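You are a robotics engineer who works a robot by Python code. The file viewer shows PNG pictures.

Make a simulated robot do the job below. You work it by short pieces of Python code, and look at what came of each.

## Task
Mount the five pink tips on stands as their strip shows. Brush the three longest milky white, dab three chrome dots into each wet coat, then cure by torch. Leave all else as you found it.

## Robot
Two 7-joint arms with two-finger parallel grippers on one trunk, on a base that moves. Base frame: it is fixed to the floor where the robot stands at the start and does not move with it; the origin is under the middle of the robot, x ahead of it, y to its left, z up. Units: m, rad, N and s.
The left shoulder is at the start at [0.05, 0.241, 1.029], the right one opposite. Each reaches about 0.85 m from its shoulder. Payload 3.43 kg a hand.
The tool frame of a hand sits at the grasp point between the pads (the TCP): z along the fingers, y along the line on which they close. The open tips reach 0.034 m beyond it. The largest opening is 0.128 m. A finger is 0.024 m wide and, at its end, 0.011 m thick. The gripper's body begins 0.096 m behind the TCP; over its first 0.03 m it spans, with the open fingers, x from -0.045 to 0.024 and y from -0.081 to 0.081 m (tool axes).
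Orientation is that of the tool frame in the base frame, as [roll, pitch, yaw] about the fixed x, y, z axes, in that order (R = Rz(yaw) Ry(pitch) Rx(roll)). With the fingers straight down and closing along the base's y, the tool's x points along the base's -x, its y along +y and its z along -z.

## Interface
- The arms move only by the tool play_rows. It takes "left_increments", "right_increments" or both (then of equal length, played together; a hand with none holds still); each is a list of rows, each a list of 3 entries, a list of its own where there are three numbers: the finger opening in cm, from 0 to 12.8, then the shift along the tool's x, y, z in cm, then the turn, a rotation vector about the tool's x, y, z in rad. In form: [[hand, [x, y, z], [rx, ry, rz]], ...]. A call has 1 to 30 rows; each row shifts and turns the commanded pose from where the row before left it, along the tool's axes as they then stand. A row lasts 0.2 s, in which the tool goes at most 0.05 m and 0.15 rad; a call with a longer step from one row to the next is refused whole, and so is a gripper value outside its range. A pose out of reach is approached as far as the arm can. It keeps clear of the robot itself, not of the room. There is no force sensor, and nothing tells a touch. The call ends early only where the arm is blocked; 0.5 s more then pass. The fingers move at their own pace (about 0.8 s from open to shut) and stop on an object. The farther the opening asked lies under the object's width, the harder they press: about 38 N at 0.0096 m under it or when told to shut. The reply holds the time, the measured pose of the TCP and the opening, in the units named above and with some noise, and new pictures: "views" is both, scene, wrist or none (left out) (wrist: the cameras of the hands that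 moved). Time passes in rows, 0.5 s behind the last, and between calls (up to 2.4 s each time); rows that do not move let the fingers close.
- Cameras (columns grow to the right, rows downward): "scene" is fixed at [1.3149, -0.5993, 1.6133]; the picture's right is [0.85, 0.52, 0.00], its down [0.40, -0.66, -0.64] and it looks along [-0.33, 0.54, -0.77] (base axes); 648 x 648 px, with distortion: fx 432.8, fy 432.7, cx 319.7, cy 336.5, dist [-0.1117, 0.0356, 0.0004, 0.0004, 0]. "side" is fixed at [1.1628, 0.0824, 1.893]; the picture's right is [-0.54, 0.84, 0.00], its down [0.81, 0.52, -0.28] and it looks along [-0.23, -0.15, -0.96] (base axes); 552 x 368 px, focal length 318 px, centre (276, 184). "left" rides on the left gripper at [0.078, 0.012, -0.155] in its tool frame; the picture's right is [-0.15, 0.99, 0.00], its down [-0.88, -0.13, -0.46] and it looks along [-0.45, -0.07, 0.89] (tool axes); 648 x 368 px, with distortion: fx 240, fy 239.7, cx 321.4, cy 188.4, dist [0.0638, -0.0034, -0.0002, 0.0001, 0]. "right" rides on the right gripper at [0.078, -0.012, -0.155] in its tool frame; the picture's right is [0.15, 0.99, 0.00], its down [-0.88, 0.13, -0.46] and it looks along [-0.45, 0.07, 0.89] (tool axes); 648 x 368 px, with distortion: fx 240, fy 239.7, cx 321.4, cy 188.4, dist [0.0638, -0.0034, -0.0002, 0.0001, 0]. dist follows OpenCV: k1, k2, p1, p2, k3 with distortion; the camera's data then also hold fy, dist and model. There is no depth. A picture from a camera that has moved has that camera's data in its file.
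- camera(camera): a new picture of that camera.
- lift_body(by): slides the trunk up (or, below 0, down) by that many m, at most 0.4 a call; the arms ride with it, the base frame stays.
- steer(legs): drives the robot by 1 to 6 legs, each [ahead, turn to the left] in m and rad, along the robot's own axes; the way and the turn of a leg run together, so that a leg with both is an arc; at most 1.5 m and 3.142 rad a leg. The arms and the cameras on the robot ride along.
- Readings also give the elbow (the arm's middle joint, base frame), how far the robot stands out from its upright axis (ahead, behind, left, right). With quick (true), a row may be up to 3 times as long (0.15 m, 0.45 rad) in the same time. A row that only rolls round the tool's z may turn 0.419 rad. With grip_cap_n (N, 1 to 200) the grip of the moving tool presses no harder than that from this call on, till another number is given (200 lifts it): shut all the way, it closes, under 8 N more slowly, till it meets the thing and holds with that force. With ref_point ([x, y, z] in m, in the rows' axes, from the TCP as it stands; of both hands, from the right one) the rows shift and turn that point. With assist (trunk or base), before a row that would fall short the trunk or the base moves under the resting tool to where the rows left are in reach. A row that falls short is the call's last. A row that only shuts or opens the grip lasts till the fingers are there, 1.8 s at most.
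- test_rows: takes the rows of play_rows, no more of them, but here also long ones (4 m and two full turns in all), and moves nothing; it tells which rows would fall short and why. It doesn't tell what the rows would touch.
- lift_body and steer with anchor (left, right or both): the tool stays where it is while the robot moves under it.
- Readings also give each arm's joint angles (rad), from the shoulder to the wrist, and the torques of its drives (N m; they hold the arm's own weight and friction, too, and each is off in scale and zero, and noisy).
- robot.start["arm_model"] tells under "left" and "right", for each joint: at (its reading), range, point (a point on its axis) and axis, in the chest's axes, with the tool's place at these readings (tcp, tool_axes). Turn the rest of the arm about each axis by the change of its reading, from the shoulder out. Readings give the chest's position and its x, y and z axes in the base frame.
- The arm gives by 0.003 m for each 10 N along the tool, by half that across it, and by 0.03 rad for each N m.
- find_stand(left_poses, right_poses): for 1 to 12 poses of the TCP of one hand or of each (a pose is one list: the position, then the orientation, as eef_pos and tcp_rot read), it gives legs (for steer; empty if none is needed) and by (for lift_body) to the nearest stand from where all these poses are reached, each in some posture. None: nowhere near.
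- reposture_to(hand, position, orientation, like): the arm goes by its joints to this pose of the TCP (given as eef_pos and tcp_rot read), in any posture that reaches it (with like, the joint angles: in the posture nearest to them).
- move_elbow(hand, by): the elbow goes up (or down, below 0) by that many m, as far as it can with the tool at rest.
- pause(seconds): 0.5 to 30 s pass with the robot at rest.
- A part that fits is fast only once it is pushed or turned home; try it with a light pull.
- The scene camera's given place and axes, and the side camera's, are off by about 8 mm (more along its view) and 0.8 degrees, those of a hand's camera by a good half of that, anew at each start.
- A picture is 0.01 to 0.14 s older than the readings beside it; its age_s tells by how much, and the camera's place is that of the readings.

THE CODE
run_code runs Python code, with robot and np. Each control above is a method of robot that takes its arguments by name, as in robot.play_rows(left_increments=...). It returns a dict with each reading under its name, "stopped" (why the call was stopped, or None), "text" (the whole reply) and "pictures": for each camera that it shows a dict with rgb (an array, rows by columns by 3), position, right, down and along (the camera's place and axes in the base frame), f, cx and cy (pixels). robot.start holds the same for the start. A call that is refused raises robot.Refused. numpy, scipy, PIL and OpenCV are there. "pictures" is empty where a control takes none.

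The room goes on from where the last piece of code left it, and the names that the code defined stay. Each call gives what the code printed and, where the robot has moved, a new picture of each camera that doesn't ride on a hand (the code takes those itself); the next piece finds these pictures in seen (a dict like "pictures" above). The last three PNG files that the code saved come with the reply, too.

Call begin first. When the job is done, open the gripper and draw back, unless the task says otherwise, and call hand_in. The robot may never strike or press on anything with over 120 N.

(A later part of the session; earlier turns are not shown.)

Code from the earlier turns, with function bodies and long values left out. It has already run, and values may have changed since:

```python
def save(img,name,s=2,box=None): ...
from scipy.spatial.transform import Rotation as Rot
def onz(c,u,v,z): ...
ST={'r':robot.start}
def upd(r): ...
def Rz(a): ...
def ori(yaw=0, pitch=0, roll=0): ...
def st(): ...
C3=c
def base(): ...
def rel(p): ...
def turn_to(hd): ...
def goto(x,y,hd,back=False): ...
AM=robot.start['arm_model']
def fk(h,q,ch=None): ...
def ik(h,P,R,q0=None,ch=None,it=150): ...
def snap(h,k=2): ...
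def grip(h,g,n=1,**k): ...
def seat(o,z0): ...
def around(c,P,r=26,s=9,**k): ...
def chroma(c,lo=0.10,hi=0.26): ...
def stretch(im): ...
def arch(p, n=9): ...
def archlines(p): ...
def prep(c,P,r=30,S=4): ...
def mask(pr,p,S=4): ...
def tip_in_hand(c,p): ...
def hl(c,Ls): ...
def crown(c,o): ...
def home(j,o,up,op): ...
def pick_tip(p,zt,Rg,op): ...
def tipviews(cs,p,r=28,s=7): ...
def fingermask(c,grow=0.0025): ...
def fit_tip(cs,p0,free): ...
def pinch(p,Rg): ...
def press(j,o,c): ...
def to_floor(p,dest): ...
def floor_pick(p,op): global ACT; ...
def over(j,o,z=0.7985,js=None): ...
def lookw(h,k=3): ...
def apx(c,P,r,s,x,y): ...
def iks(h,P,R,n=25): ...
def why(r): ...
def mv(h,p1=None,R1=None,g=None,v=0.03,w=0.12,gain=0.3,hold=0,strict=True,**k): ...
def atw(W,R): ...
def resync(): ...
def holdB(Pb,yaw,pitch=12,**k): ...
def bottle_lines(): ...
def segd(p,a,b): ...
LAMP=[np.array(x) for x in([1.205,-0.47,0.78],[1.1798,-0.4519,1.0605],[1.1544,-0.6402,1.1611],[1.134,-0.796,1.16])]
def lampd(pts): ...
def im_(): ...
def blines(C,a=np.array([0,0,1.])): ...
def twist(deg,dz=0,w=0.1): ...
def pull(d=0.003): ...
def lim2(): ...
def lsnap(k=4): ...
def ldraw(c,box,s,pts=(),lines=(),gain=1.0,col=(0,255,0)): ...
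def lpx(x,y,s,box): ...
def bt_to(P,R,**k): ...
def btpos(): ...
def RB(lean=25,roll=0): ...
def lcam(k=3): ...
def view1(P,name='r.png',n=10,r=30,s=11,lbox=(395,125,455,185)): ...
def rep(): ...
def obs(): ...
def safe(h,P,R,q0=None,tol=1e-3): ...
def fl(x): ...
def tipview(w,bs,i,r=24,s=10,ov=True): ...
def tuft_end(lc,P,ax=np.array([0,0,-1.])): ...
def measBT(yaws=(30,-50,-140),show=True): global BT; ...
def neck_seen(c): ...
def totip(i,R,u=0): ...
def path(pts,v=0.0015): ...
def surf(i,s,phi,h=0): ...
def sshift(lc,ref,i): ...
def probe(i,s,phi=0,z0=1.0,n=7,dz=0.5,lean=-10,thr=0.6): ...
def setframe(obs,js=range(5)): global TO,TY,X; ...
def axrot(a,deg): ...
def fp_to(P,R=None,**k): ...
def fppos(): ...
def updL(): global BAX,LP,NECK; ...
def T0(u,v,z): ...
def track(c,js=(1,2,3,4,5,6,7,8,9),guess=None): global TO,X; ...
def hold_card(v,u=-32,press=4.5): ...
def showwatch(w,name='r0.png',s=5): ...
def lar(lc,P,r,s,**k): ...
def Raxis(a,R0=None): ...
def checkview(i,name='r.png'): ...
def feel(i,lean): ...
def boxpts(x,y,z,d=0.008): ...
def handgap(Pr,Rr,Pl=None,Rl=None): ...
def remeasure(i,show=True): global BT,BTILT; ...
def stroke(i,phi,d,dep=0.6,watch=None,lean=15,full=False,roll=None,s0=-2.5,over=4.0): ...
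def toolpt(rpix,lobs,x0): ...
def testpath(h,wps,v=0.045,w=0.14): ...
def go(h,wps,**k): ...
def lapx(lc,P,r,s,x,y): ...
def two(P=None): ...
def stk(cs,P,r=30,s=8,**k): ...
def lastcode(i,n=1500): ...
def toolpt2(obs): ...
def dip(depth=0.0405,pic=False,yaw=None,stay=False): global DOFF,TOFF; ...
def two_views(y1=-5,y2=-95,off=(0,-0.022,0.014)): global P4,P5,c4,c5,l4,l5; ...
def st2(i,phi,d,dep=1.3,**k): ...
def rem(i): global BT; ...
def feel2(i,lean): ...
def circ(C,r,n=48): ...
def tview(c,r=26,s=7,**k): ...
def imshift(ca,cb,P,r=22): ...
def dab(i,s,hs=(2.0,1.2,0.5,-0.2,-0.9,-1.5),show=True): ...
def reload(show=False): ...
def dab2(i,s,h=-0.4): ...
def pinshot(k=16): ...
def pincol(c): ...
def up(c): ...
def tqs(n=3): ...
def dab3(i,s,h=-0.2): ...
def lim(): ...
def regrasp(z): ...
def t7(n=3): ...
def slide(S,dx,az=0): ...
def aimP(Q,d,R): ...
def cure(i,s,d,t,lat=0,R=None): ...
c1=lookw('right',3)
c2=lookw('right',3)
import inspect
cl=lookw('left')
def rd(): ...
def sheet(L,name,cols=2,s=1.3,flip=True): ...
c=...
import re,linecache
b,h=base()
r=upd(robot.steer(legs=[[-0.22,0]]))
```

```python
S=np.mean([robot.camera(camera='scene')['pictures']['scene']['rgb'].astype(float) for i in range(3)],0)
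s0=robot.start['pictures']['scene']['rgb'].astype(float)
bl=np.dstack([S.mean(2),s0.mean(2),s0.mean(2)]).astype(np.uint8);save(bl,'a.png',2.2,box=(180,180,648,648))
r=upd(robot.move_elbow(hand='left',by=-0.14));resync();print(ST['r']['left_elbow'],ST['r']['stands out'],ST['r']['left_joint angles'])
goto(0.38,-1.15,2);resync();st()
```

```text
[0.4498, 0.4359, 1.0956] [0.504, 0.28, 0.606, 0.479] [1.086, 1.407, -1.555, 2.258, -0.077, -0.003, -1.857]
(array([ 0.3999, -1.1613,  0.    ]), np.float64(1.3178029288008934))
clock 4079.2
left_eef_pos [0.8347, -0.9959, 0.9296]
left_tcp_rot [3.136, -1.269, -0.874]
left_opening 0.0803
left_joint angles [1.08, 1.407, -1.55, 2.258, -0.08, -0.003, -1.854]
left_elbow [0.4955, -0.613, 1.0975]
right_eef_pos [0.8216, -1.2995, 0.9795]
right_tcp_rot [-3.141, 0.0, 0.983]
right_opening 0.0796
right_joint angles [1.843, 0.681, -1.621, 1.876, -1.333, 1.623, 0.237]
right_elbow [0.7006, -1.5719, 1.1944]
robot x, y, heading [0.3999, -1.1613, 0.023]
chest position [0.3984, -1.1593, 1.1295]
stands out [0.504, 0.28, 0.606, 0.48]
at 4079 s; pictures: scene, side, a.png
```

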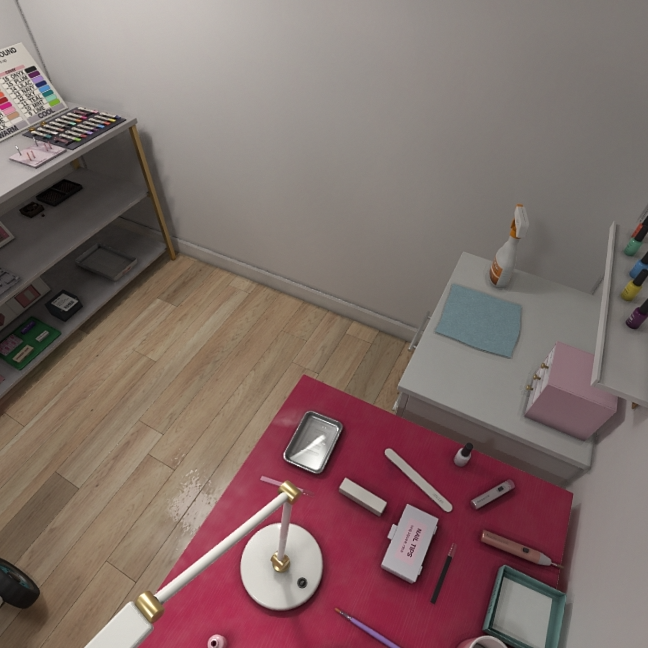

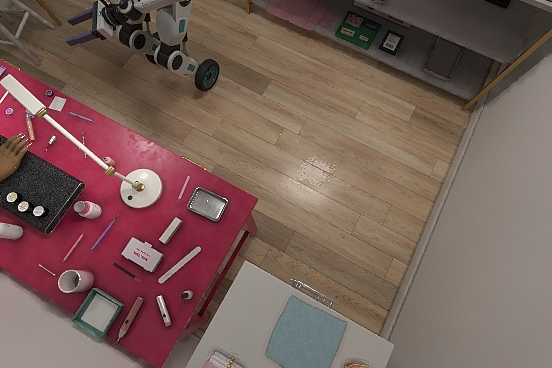

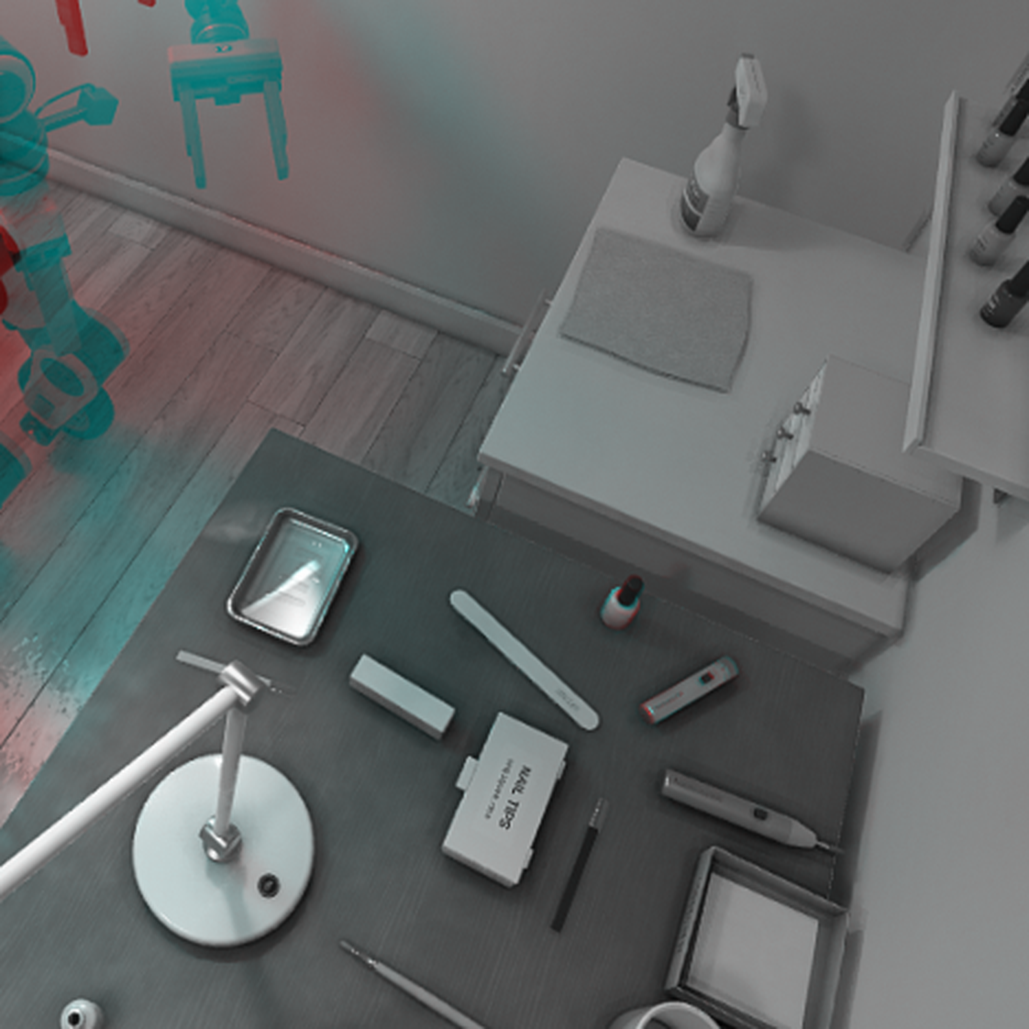

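```python
go('right',[((0.88,-1.36,0.97),ori(-178,0))],v=0.03)
go('right',[((0.93,-1.39,0.97),ori(2,45,180))],v=0.03)
go('right',[((0.97,-1.39,0.97),ori(2,88,180))],v=0.03)
st()
for rl in (120,-120):
    print(rl,testpath('right',[((0.97,-1.39,0.97),ori(2,88,rl)),((0.97,-1.39,0.97),ori(2,88,rl/2)),((0.97,-1.39,0.97),ori(2,88,0))]))
```

```text
off target right [-20.5  -0.2  -0.4] [ 0.001 -0.418 -0.006] ['right hand out of reach, approached as far as the arm can: row 4 (row 4: joint 5 at its end (1 is at the shoulder); short by 0.004 m and 0.087 rad)']
Traceback (most recent call last):
  File "code307", line 3, in <module>
    go('right',[((0.97,-1.39,0.97),ori(2,88,180))],v=0.03)
    ~~^^^^^^^^^^^^^^^^^^^^^^^^^^^^^^^^^^^^^^^^^^^^^^^^^^^^
  File "code183", line 10, in go
    for P,R in wps: r=mv(h,P,R,**k)
                      ~~^^^^^^^^^^^
  File "code85", line 12, in mv
    if strict and (np.linalg.norm(e)>0.008 or np.linalg.norm(er)>0.05 or r.get('stopped')): raise RuntimeError('off target')
                                                                                            ^^^^^^^^^^^^^^^^^^^^^^^^^^^^^^^^
RuntimeError: off target
at 4085 s; pictures: scene, side
```

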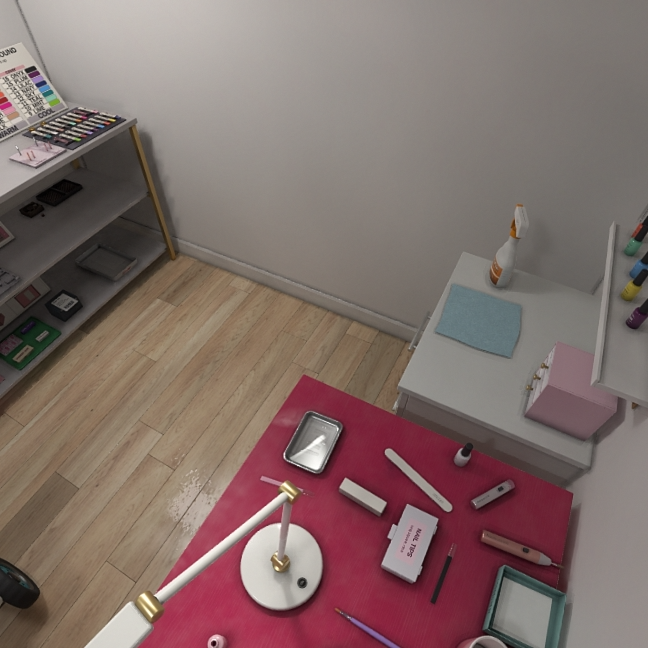

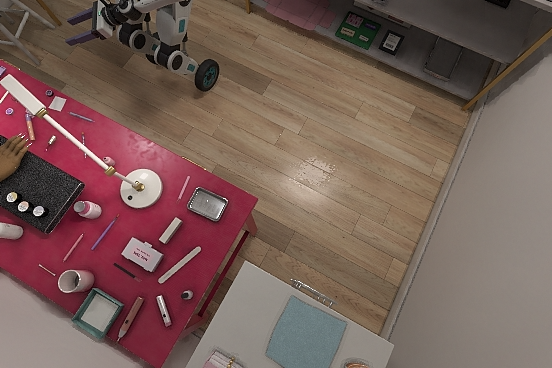

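```python
st()
Pt=np.array([1.0,-1.39,0.98]);Rt=ori(3,90,0)
best=[]
for q0 in ([0.35,0.5,-0.4,1.6,0.3,-0.3,0.17],[0.6,0.8,-0.8,1.9,0.5,-0.5,0.3],[0.2,0.4,-0.2,1.8,0,-0.4,0.4]):
    q,e,pts=ik('right',Pt,Rt,q0);print(q.round(2),round(e,4),pts[3].round(2));best.append(q)
    ch=(np.array([0.5,-1.16,1.13]),Rz(1.3));q2,e2,p2=ik('right',[1.185,-1.39,0.853],Rt,q,ch);print('   low',q2.round(2),round(e2,4),p2[3].round(2),p2[5].round(2))
```

```text
clock 4084.9
left_eef_pos [0.8348, -0.9957, 0.9296]
left_tcp_rot [3.138, -1.269, -0.876]
left_opening 0.0803
left_joint angles [1.066, 1.407, -1.539, 2.257, -0.084, -0.003, -1.855]
left_elbow [0.4955, -0.613, 1.0975]
right_eef_pos [0.95, -1.3903, 0.9694]
right_tcp_rot [3.13, -1.118, 0.048]
right_opening 0.0796
right_joint angles [1.405, 1.126, -1.602, 2.286, -2.859, 1.162, 1.461]
right_elbow [0.6081, -1.6679, 1.1033]
robot x, y, heading [0.3999, -1.1613, 0.023]
chest position [0.3967, -1.1596, 1.1288]
stands out [0.583, 0.28, 0.606, 0.571]
[ 0.12  0.18 -0.08  2.07 -0.05 -0.61  0.24] 0.0 [ 0.51 -1.45  0.83]
   low [ 0.24  0.09 -0.07  1.46 -0.14 -0.13  0.24] 0.0 [ 0.65 -1.43  0.84] [ 0.95 -1.4   0.85]
[ 0.17  0.44 -0.26  2.07 -0.27 -0.66  0.68] 0.0 [ 0.52 -1.53  0.85]
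   low [ 0.25  0.17 -0.16  1.46 -0.56 -0.16  0.75] 0.0 [ 0.65 -1.45  0.84] [ 0.95 -1.4   0.85]
[ 0.13  0.27 -0.14  2.07 -0.13 -0.62  0.39] 0.0 [ 0.51 -1.48  0.83]
   low [ 0.25  0.12 -0.1   1.46 -0.28 -0.13  0.41] 0.0 [ 0.65 -1.43  0.84] [ 0.95 -1.4   0.85]
at 4085 s; pictures: none, as the robot has not moved
```

```python
Pt=np.array([0.98,-1.39,0.98])
r=upd(robot.reposture_to(hand='right',position=Pt.tolist(),orientation=Rot.from_matrix(Rt).as_euler('xyz').tolist(),like=[0.17,0.44,-0.26,2.07,-0.27,-0.66,0.68]));print(r.get('stopped'));resync();st()
c=snap('right',2);save(c['rgb'][::-1,::-1].copy(),'a.png',2)
cl=robot.camera(camera='left')['pictures']['left'];save(cl['rgb'],'b.png',2)
```

```text
Traceback (most recent call last):
  File "code309", line 2, in <module>
    r=upd(robot.reposture_to(hand='right',position=Pt.tolist(),orientation=Rot.from_matrix(Rt).as_euler('xyz').tolist(),like=[0.17,0.44,-0.26,2.07,-0.27,-0.66,0.68]));print(r.get('stopped'));resync();st()
          ~~~~~~~~~~~~~~~~~~^^^^^^^^^^^^^^^^^^^^^^^^^^^^^^^^^^^^^^^^^^^^^^^^^^^^^^^^^^^^^^^^^^^^^^^^^^^^^^^^^^^^^^^^^^^^^^^^^^^^^^^^^^^^^^^^^^^^^^^^^^^^^^^^^^^^^^^^^
Refused: it found no way there; nothing moved
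at 4085 s; pictures: scene, side
```

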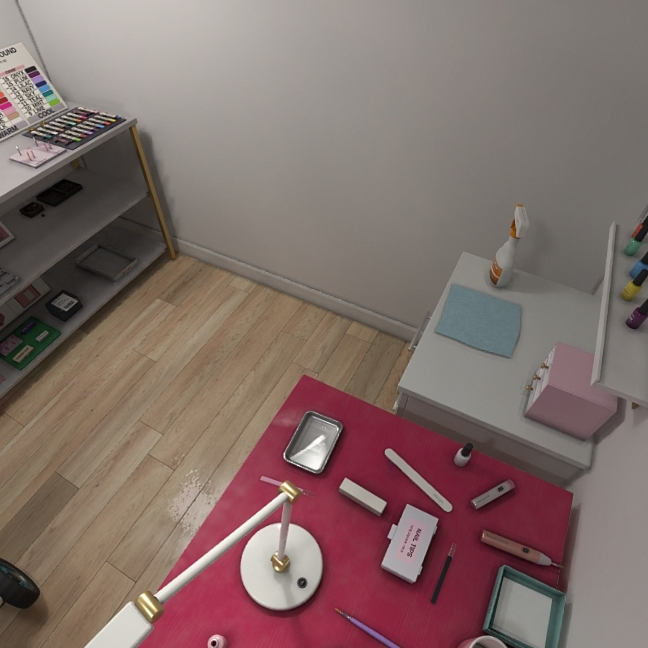

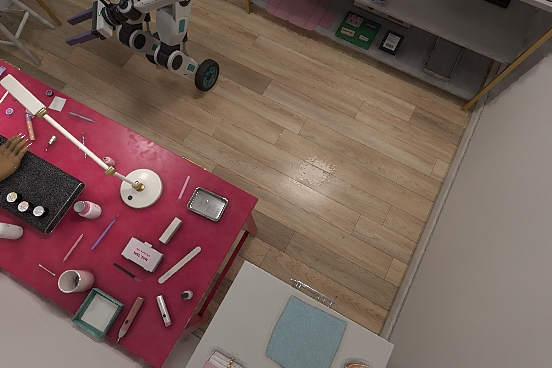

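```python
qa=np.array(ST['r']['right_joint angles'])
qb=np.array([0.9,0.75,-0.9,2.2,-2.6,0.15,1.3]);qc=np.array([0.7,0.65,-0.7,2.15,-0.6,-0.1,0.9]);qd=np.array([0.17,0.44,-0.26,2.07,-0.27,-0.66,0.68])
for a,b in ((qa,qb),(qb,qc),(qc,qd)):
    for t in np.linspace(0,1,5):
        P,R,pts,_=fk('right',a+(b-a)*t);print(P.round(2),'z',R[:,2].round(2),'x',R[:,0].round(2),'elbow',pts[3].round(2))
    print()
```

```text
[ 0.95 -1.39  0.97] z [ 0.9   0.03 -0.44] x [0.44 0.02 0.9 ] elbow [ 0.61 -1.67  1.1 ]
[ 0.94 -1.29  0.99] z [ 0.84  0.37 -0.39] x [ 0.43 -0.03  0.9 ] elbow [ 0.63 -1.65  1.08]
[ 0.92 -1.2   1.03] z [ 0.72  0.65 -0.25] x [ 0.43 -0.13  0.89] elbow [ 0.64 -1.63  1.05]
[ 0.88 -1.15  1.09] z [ 0.56  0.83 -0.01] x [ 0.42 -0.27  0.86] elbow [ 0.65 -1.61  1.02]
[ 0.85 -1.13  1.17] z [0.4  0.87 0.29] x [ 0.43 -0.45  0.78] elbow [ 0.65 -1.59  0.99]

[ 0.85 -1.13  1.17] z [0.4  0.87 0.29] x [ 0.43 -0.45  0.78] elbow [ 0.65 -1.59  0.99]
[ 0.84 -1.13  1.18] z [0.34 0.88 0.34] x [ 0.73 -0.48  0.49] elbow [ 0.65 -1.59  0.98]
[ 0.84 -1.14  1.2 ] z [0.34 0.84 0.43] x [ 0.9  -0.42  0.11] elbow [ 0.64 -1.58  0.97]
[ 0.86 -1.16  1.21] z [0.39 0.78 0.49] x [ 0.91 -0.27 -0.3 ] elbow [ 0.64 -1.58  0.96]
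[ 0.88 -1.18  1.2 ] z [0.48 0.72 0.5 ] x [ 0.76 -0.06 -0.64] elbow [ 0.63 -1.57  0.94]

[ 0.88 -1.18  1.2 ] z [0.48 0.72 0.5 ] x [ 0.76 -0.06 -0.64] elbow [ 0.63 -1.57  0.94]
[ 0.93 -1.22  1.18] z [0.67 0.56 0.49] x [ 0.63 -0.08 -0.77] elbow [ 0.61 -1.56  0.92]
[ 0.97 -1.28  1.13] z [0.84 0.38 0.39] x [ 0.46 -0.08 -0.89] elbow [ 0.59 -1.55  0.89]
[ 1.   -1.33  1.07] z [0.95 0.21 0.23] x [ 0.24 -0.06 -0.97] elbow [ 0.56 -1.54  0.87]
[ 1.   -1.39  0.98] z [1.   0.05 0.  ] x [ 0.   -0.01 -1.  ] elbow [ 0.52 -1.53  0.85]
at 4085 s; pictures: none, as the robot has not moved
```

```python
qb=np.array([0.4,0.6,-0.4,2.1,-2.6,0.2,1.3]);qc=np.array([0.3,0.55,-0.35,2.1,-0.6,-0.15,0.9])
def toq(q):
    P,R,pts,_=fk('right',q);print('target',P.round(2),R[:,2].round(2))
    assert P[2]>0.94 and P[0]<1.03
    r=upd(robot.reposture_to(hand='right',position=P.tolist(),orientation=Rot.from_matrix(R).as_euler('xyz').tolist(),like=q.tolist()));resync();print(r.get('stopped'),r['right_joint angles'],r['right_eef_pos'])
for q in ((qa+qb)/2,qb,(qb+qc)/2,qc,np.array([0.17,0.44,-0.26,2.07,-0.27,-0.62,0.68])): toq(q)
c=snap('right',2);save(c['rgb'][::-1,::-1].copy(),'a.png',2)
```

```text
target [ 0.94 -1.21  1.03] [ 0.75  0.62 -0.21]
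None [1.007, 0.901, -1.124, 2.192, -2.779, 0.648, 1.494] [0.9373, -1.2085, 1.0259]
target [ 0.95 -1.26  1.12] [0.73 0.59 0.35]
None [1.623, 1.012, -1.95, 2.1, -1.108, -0.785, 0.419] [0.9515, -1.2584, 1.1232]
target [ 0.93 -1.26  1.15] [0.65 0.57 0.5 ]
None [1.302, 1.044, -1.609, 2.103, -1.342, -0.771, 1.306] [0.9286, -1.2634, 1.149]
target [ 0.95 -1.3   1.13] [0.78 0.42 0.47]
None [1.127, 1.045, -1.445, 2.1, -1.168, -0.819, 1.958] [0.955, -1.2998, 1.1319]
target [ 1.   -1.39  0.99] [1.   0.07 0.03]
None [0.932, 1.03, -1.344, 2.07, -0.569, -0.995, 1.742] [0.9989, -1.3852, 0.9941]
at 4094 s; pictures: scene, side, a.png
```

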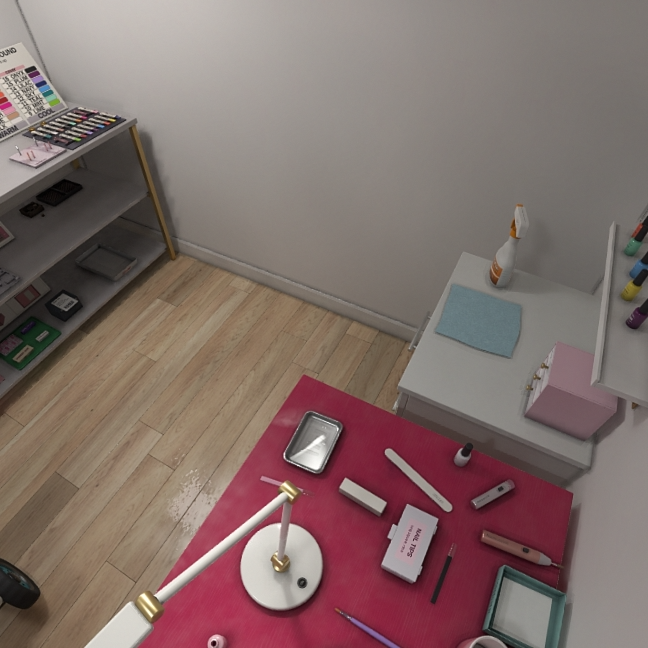

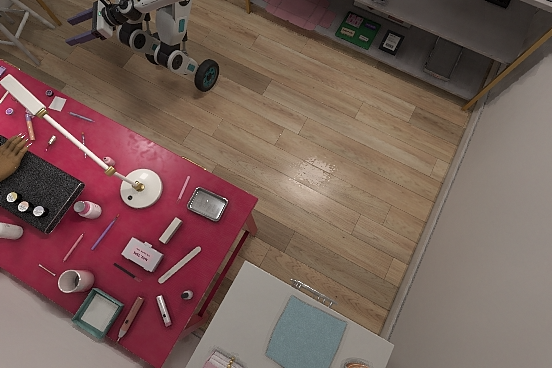

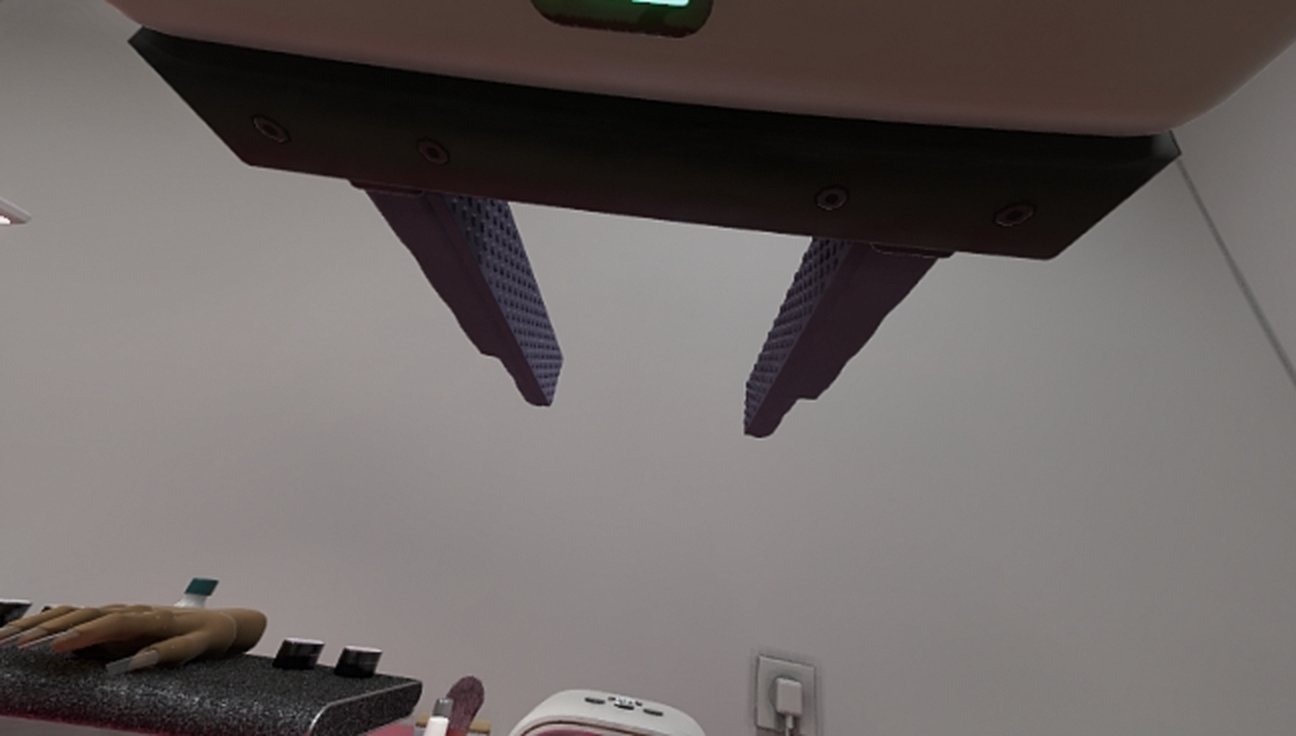

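```python
r=upd(robot.steer(legs=[[0.10,0]]));resync();print(base())
go('right',[((1.10,-1.40,0.95),ori(4,84)),((1.10,-1.40,0.875),ori(4,84))],v=0.02)
c=snap('right',3);save(c['rgb'][::-1,::-1].copy(),'a.png',2.4);print(c['position'],ST['r']['right_elbow'],ST['r']['right_joint angles'])
```

```text
(array([ 0.4915, -1.1581,  0.    ]), np.float64(1.3178029288008934))
[ 0.9371 -1.4224  0.8142] [0.6907, -1.6416, 1.0032] [0.784, 0.974, -1.386, 1.878, -0.682, -0.904, 1.885]
at 4098 s; pictures: scene, side, a.png
```

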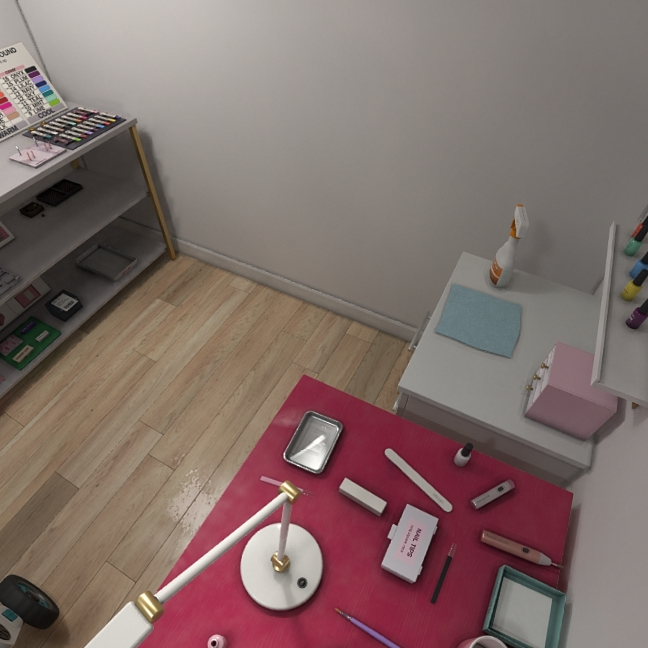

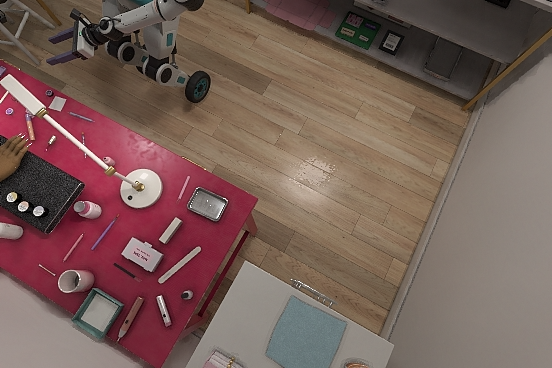

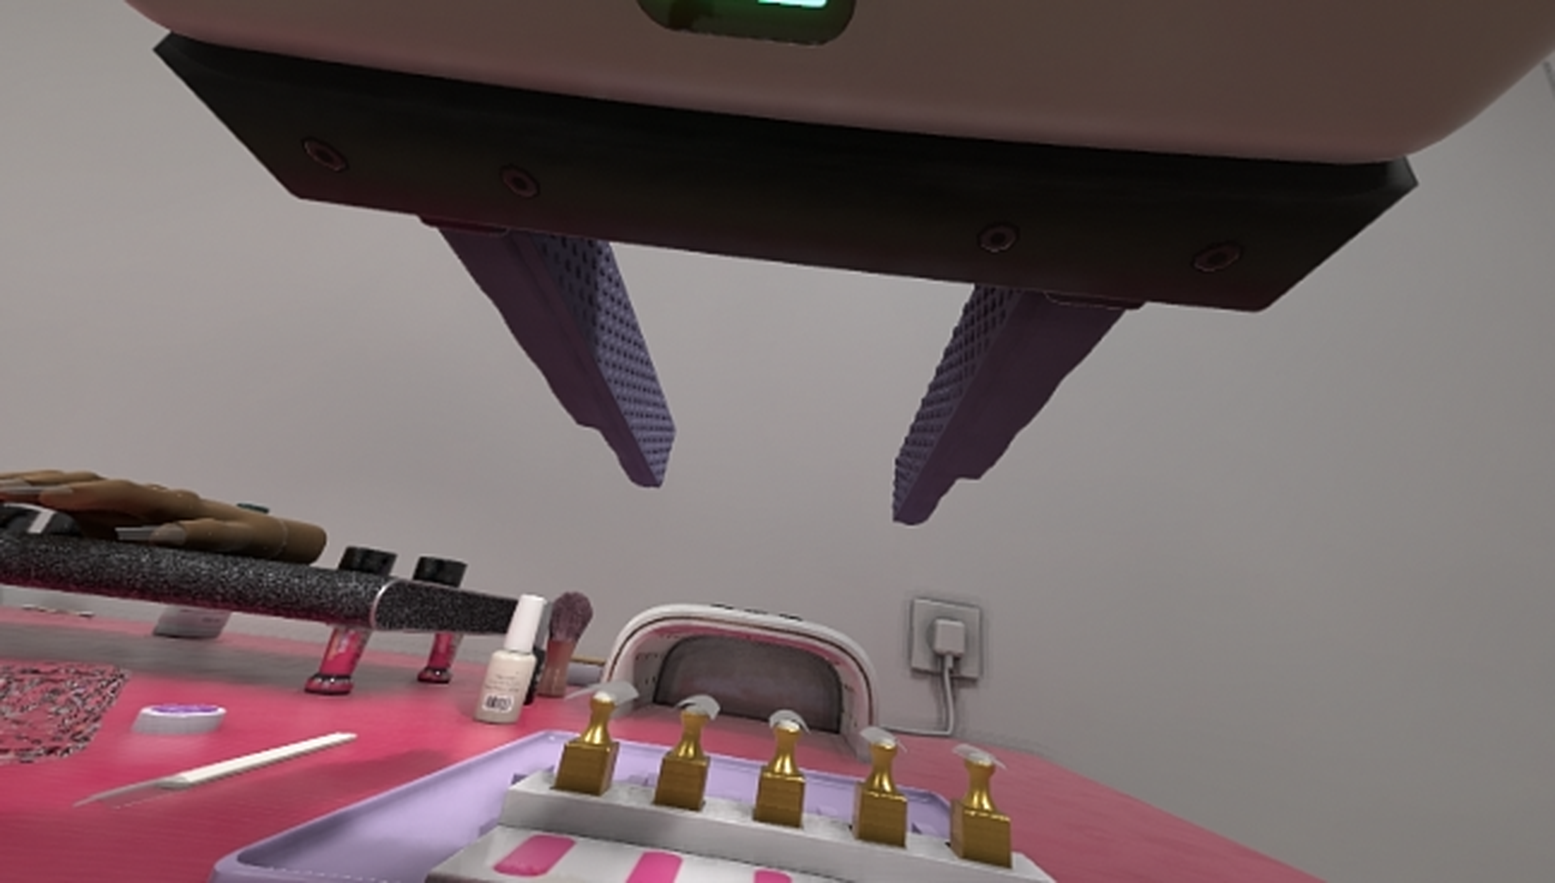

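```python
go('right',[((1.188,-1.375,0.875),ori(4,82))],v=0.012,hold=1)
LOW1=snap('right',8);print(LOW1['position'])
go('right',[((1.185,-1.375,0.852),ori(4,88))],v=0.008,w=0.04,hold=1)
LOW2=snap('right',8);print(LOW2['position'],ST['r']['right_elbow'])
save(LOW1['rgb'][::-1,::-1].copy(),'a.png',4.2,box=(170,240,590,368));save(LOW2['rgb'][::-1,::-1].copy(),'b.png',4.2,box=(170,200,590,368))
```

```text
[ 1.0246 -1.4015  0.819 ]
[ 1.0269 -1.3984  0.7797] [0.7439, -1.579, 0.9698]
at 4103 s; pictures: scene, side, a.png, b.png
```

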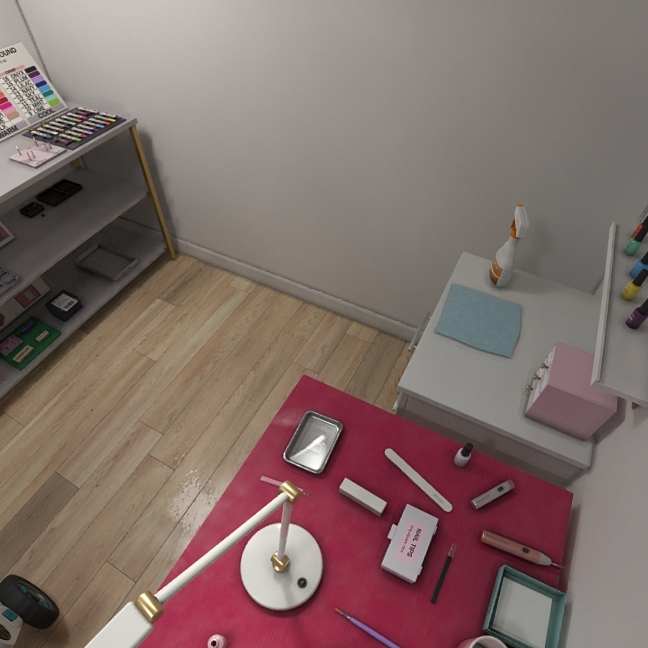

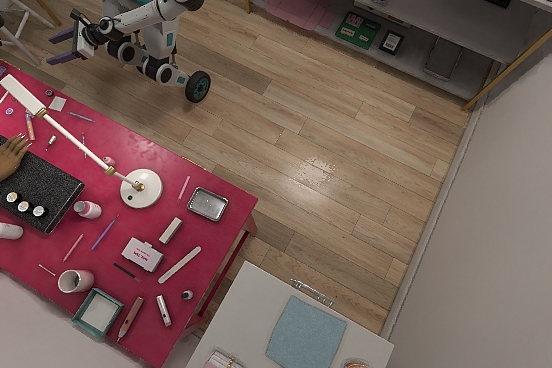

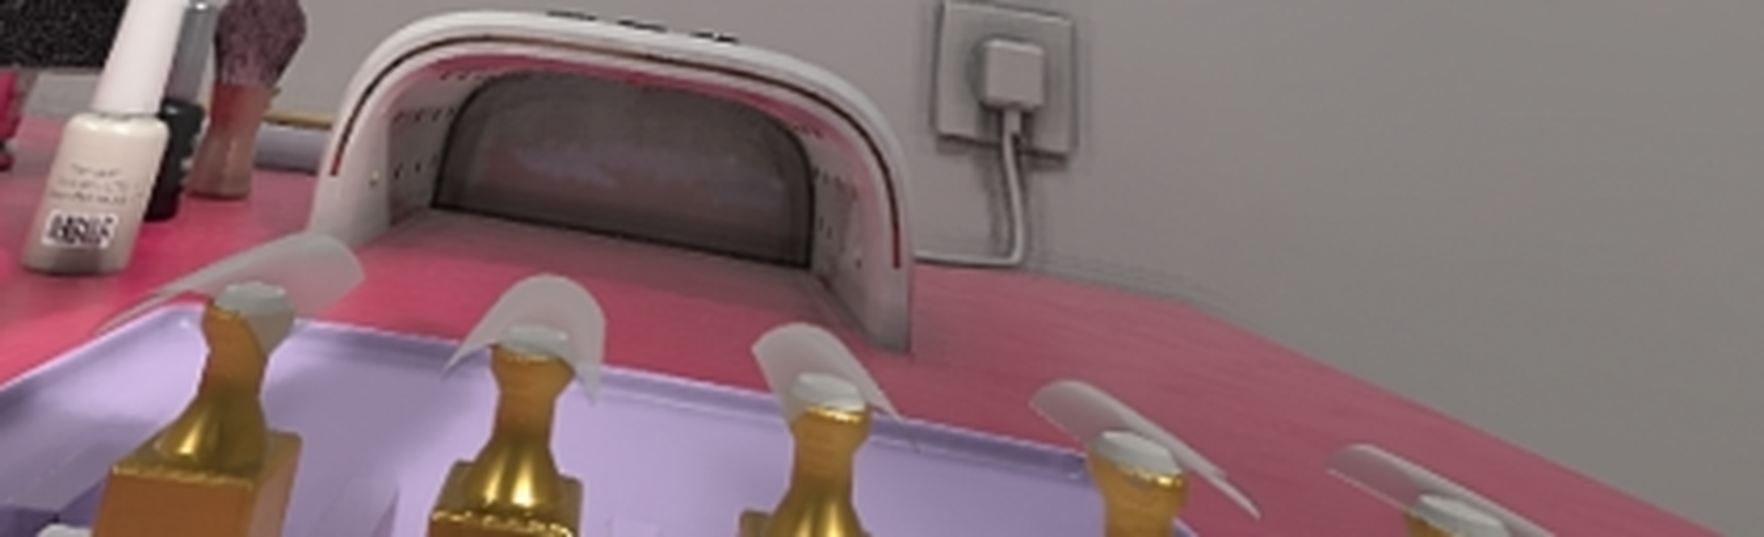

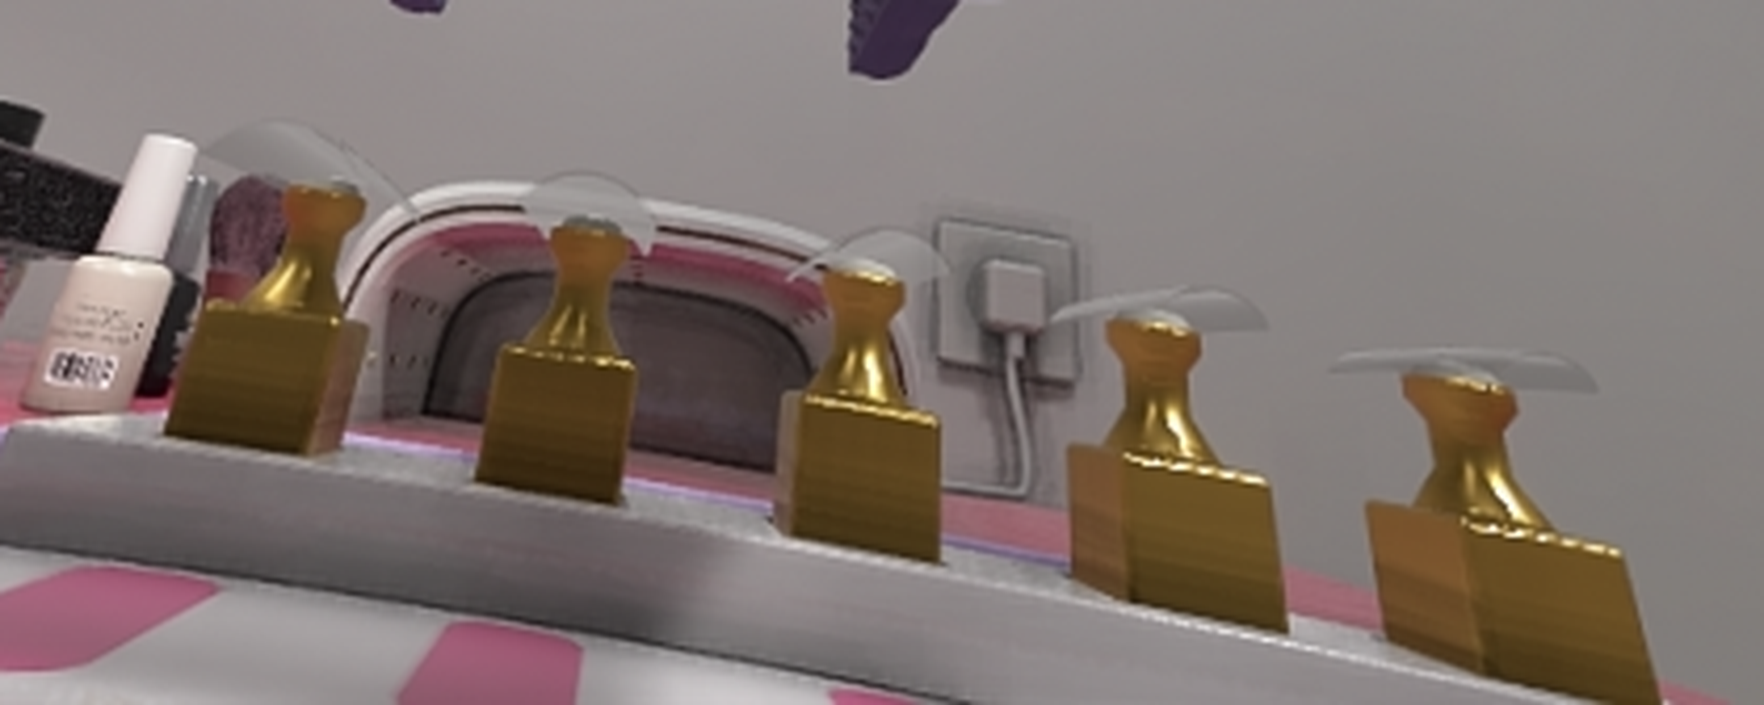

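```python
go('right',[((1.17,-1.375,0.90),ori(4,84)),((1.08,-1.39,0.97),ori(4,70))],v=0.015)
go('right',[((1.03,-1.38,0.99),ori(4,40))],v=0.02,w=0.08,g=12)
c=snap('right',4);save(c['rgb'][::-1,::-1].copy(),'a.png',2.4);print(c['position'],ST['r']['right_joint angles'])
save(np.vstack([C3['rgb'][::-1,::-1]]).copy(),'b.png',2)
```

```text
[ 0.8718 -1.405   1.0599] [1.426, 1.026, -1.278, 2.135, 0.997, -1.395, 1.047]
at 4109 s; pictures: scene, side, a.png, b.png
```

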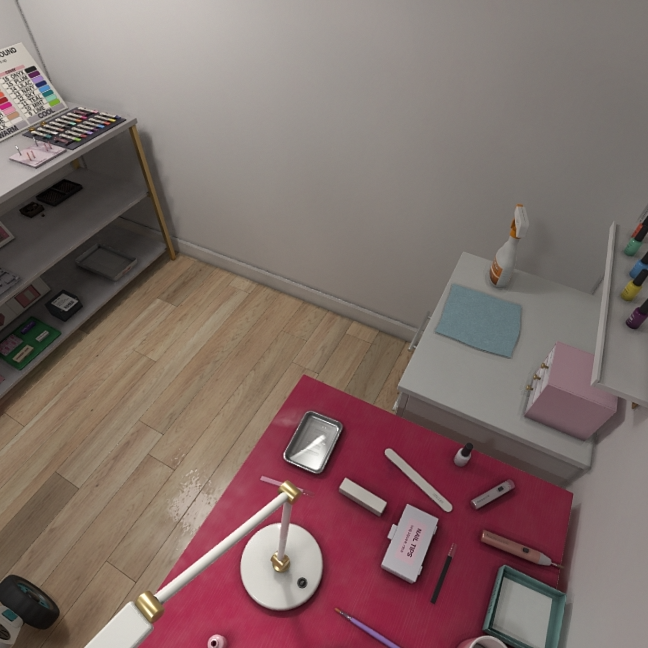

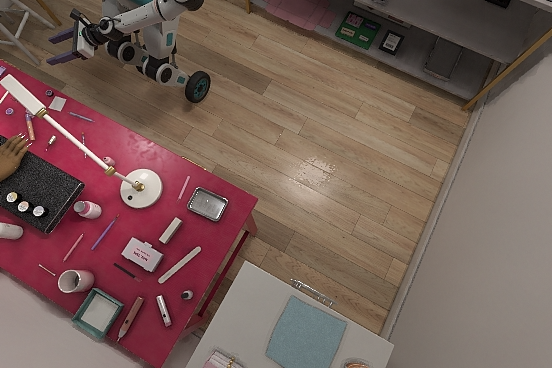

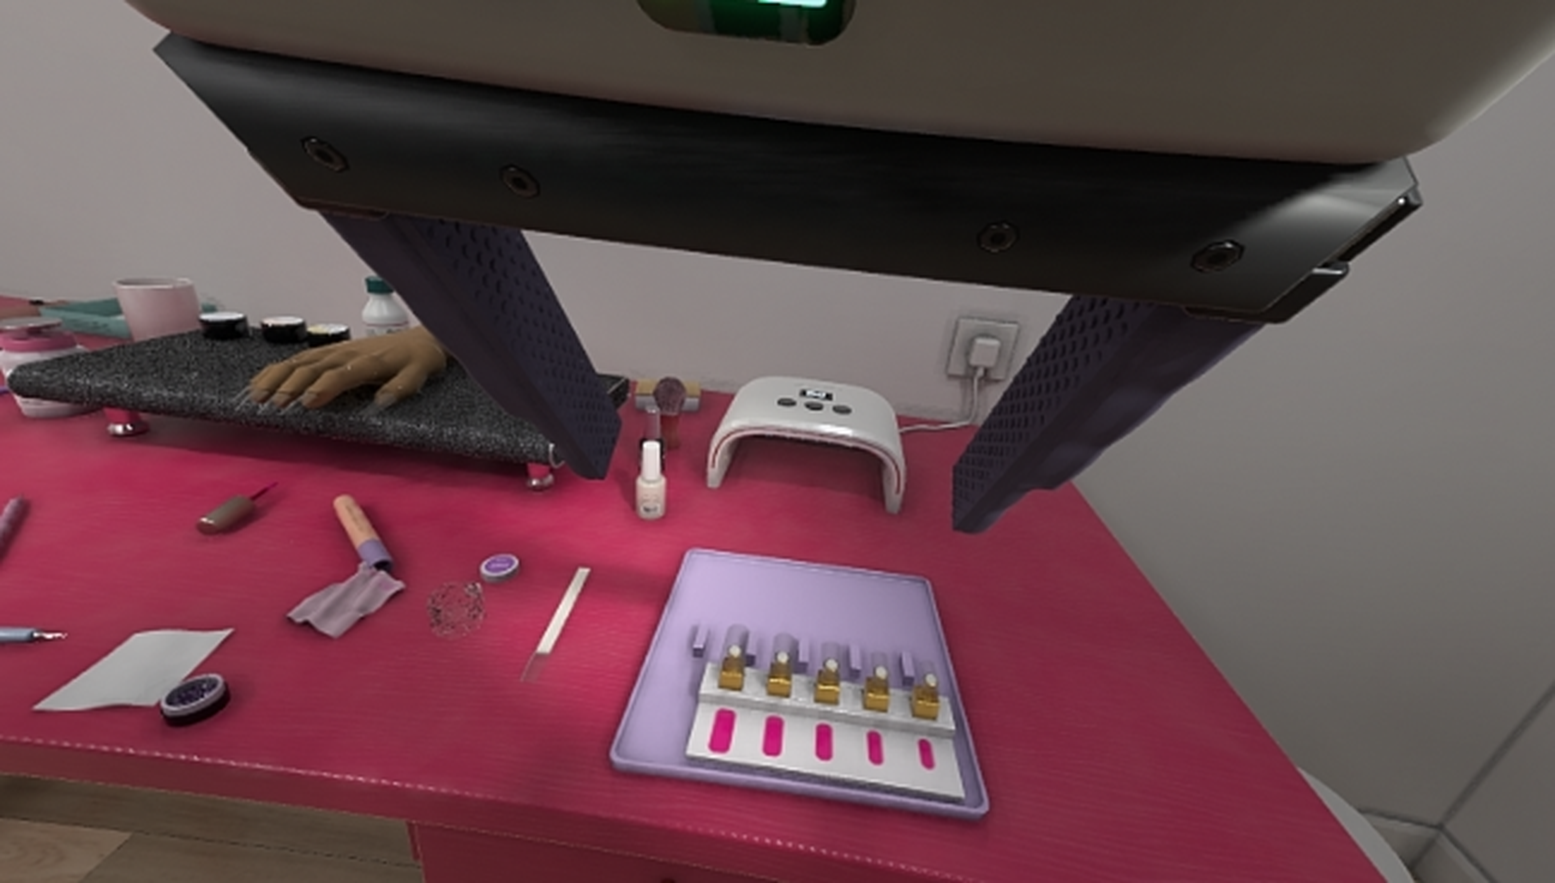

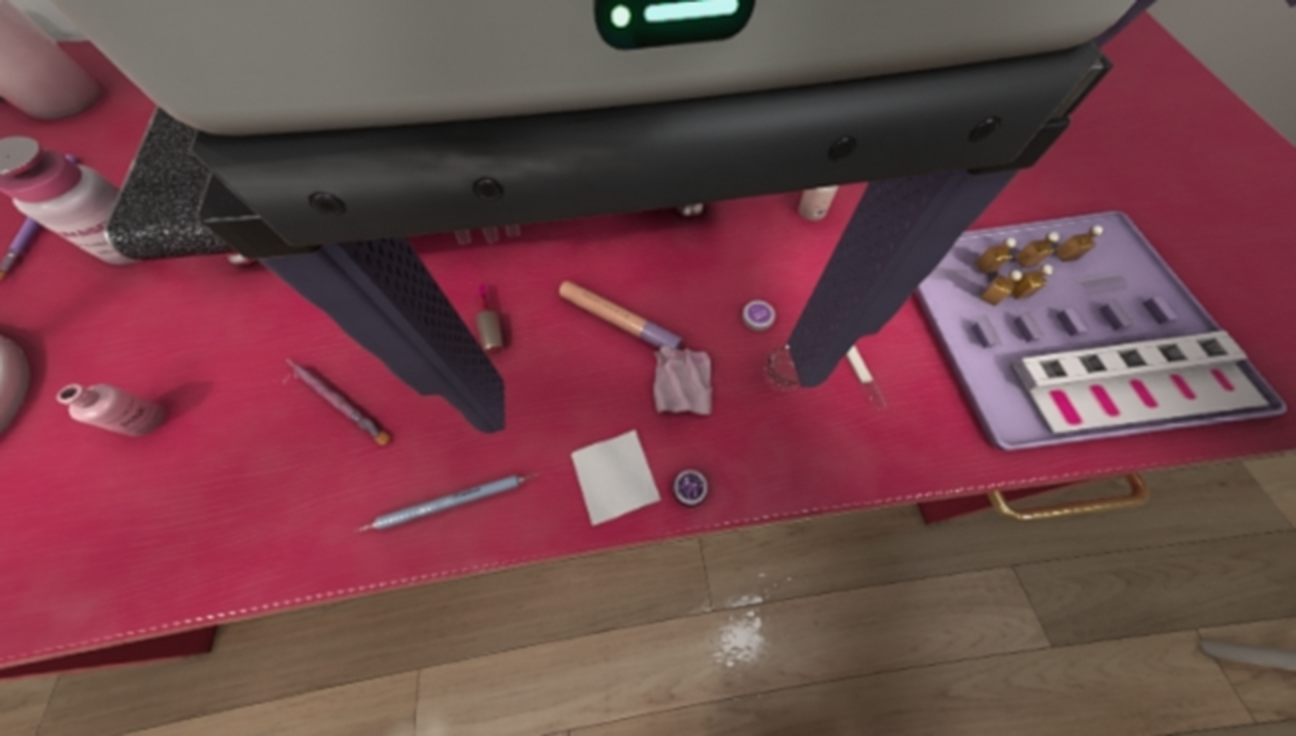

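```python
r=upd(robot.steer(legs=[[-0.14,0]]));resync();print(r.get('stopped'),base())
print(grip('left',12,2),grip('right',12,2));st()
c=snap('right',3);save(c['rgb'][::-1,::-1].copy(),'a.png',2)
```

```text
None (array([ 0.3611, -1.1609,  0.    ]), np.float64(1.1459155902616465))
0.1205 0.1197
clock 4113.0
left_eef_pos [0.7955, -0.9969, 0.9302]
left_tcp_rot [3.136, -1.269, -0.879]
left_opening 0.1205
left_joint angles [0.962, 1.396, -1.449, 2.246, -0.096, 0.0, -1.866]
left_elbow [0.458, -0.6144, 1.0946]
right_eef_pos [0.8926, -1.3841, 0.9912]
right_tcp_rot [3.141, 0.699, -3.069]
right_opening 0.1197
right_joint angles [1.426, 1.025, -1.278, 2.129, 0.997, -1.393, 1.044]
right_elbow [0.5962, -1.6521, 1.1174]
robot x, y, heading [0.3569, -1.1626, 0.023]
chest position [0.3586, -1.1606, 1.1354]
stands out [0.564, 0.28, 0.606, 0.561]
at 4114 s; pictures: scene, side, a.png
```

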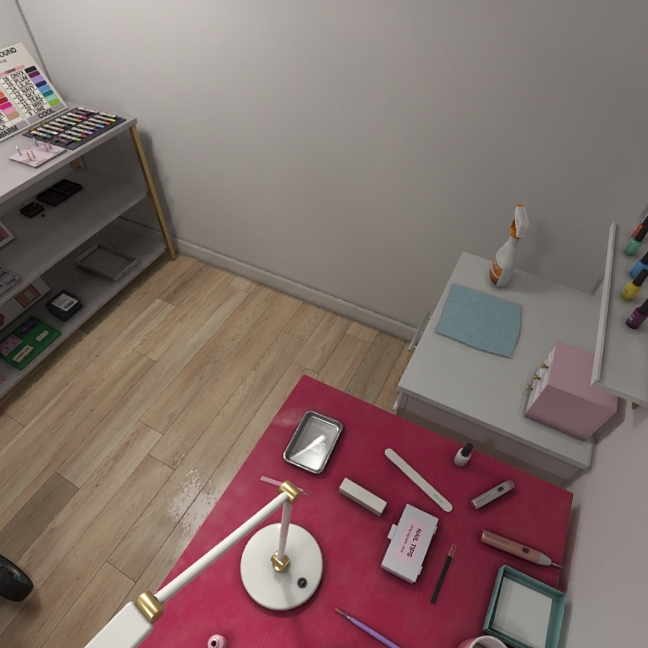

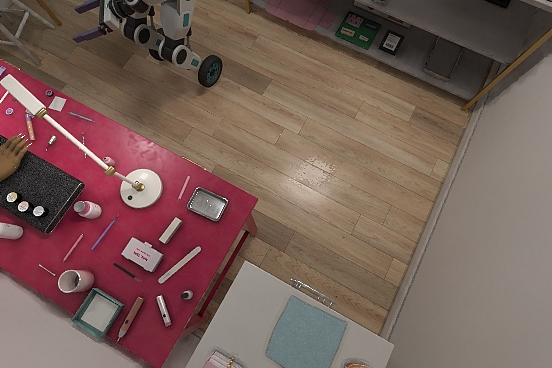

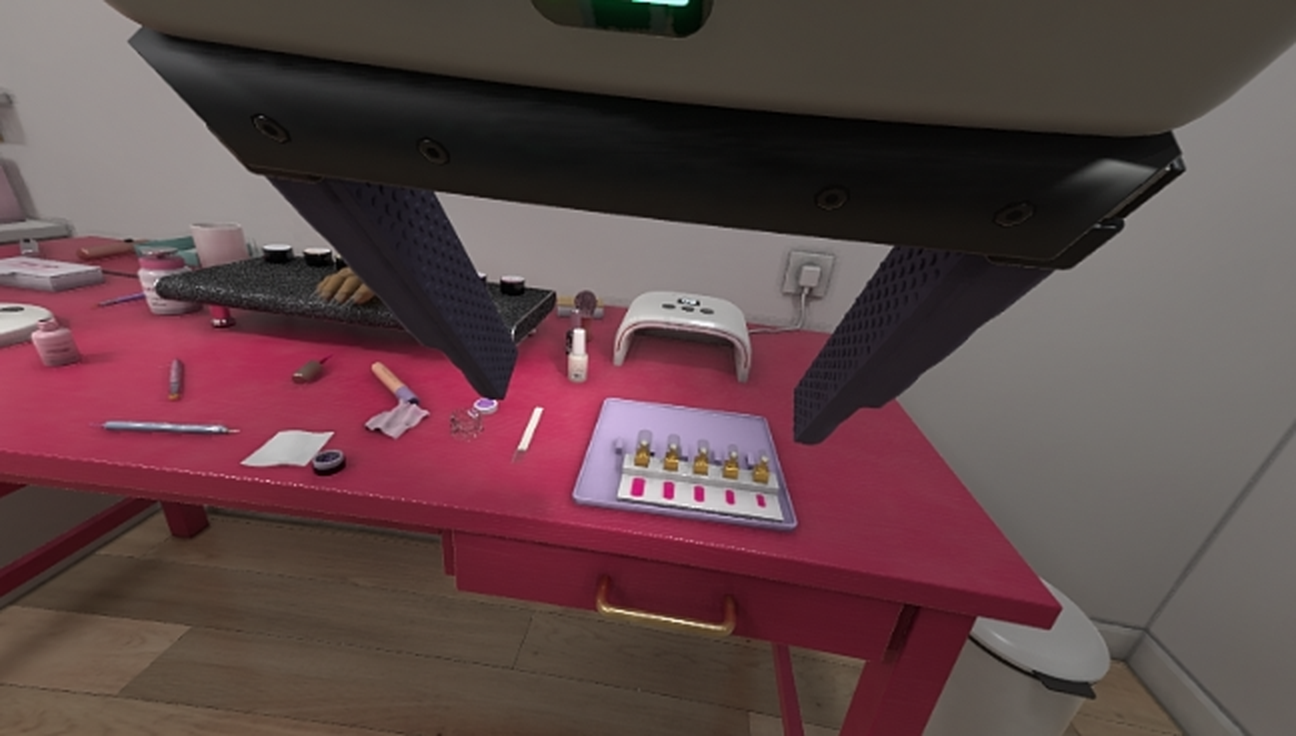

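Request:
hand_in()

```text
Handed in.
```

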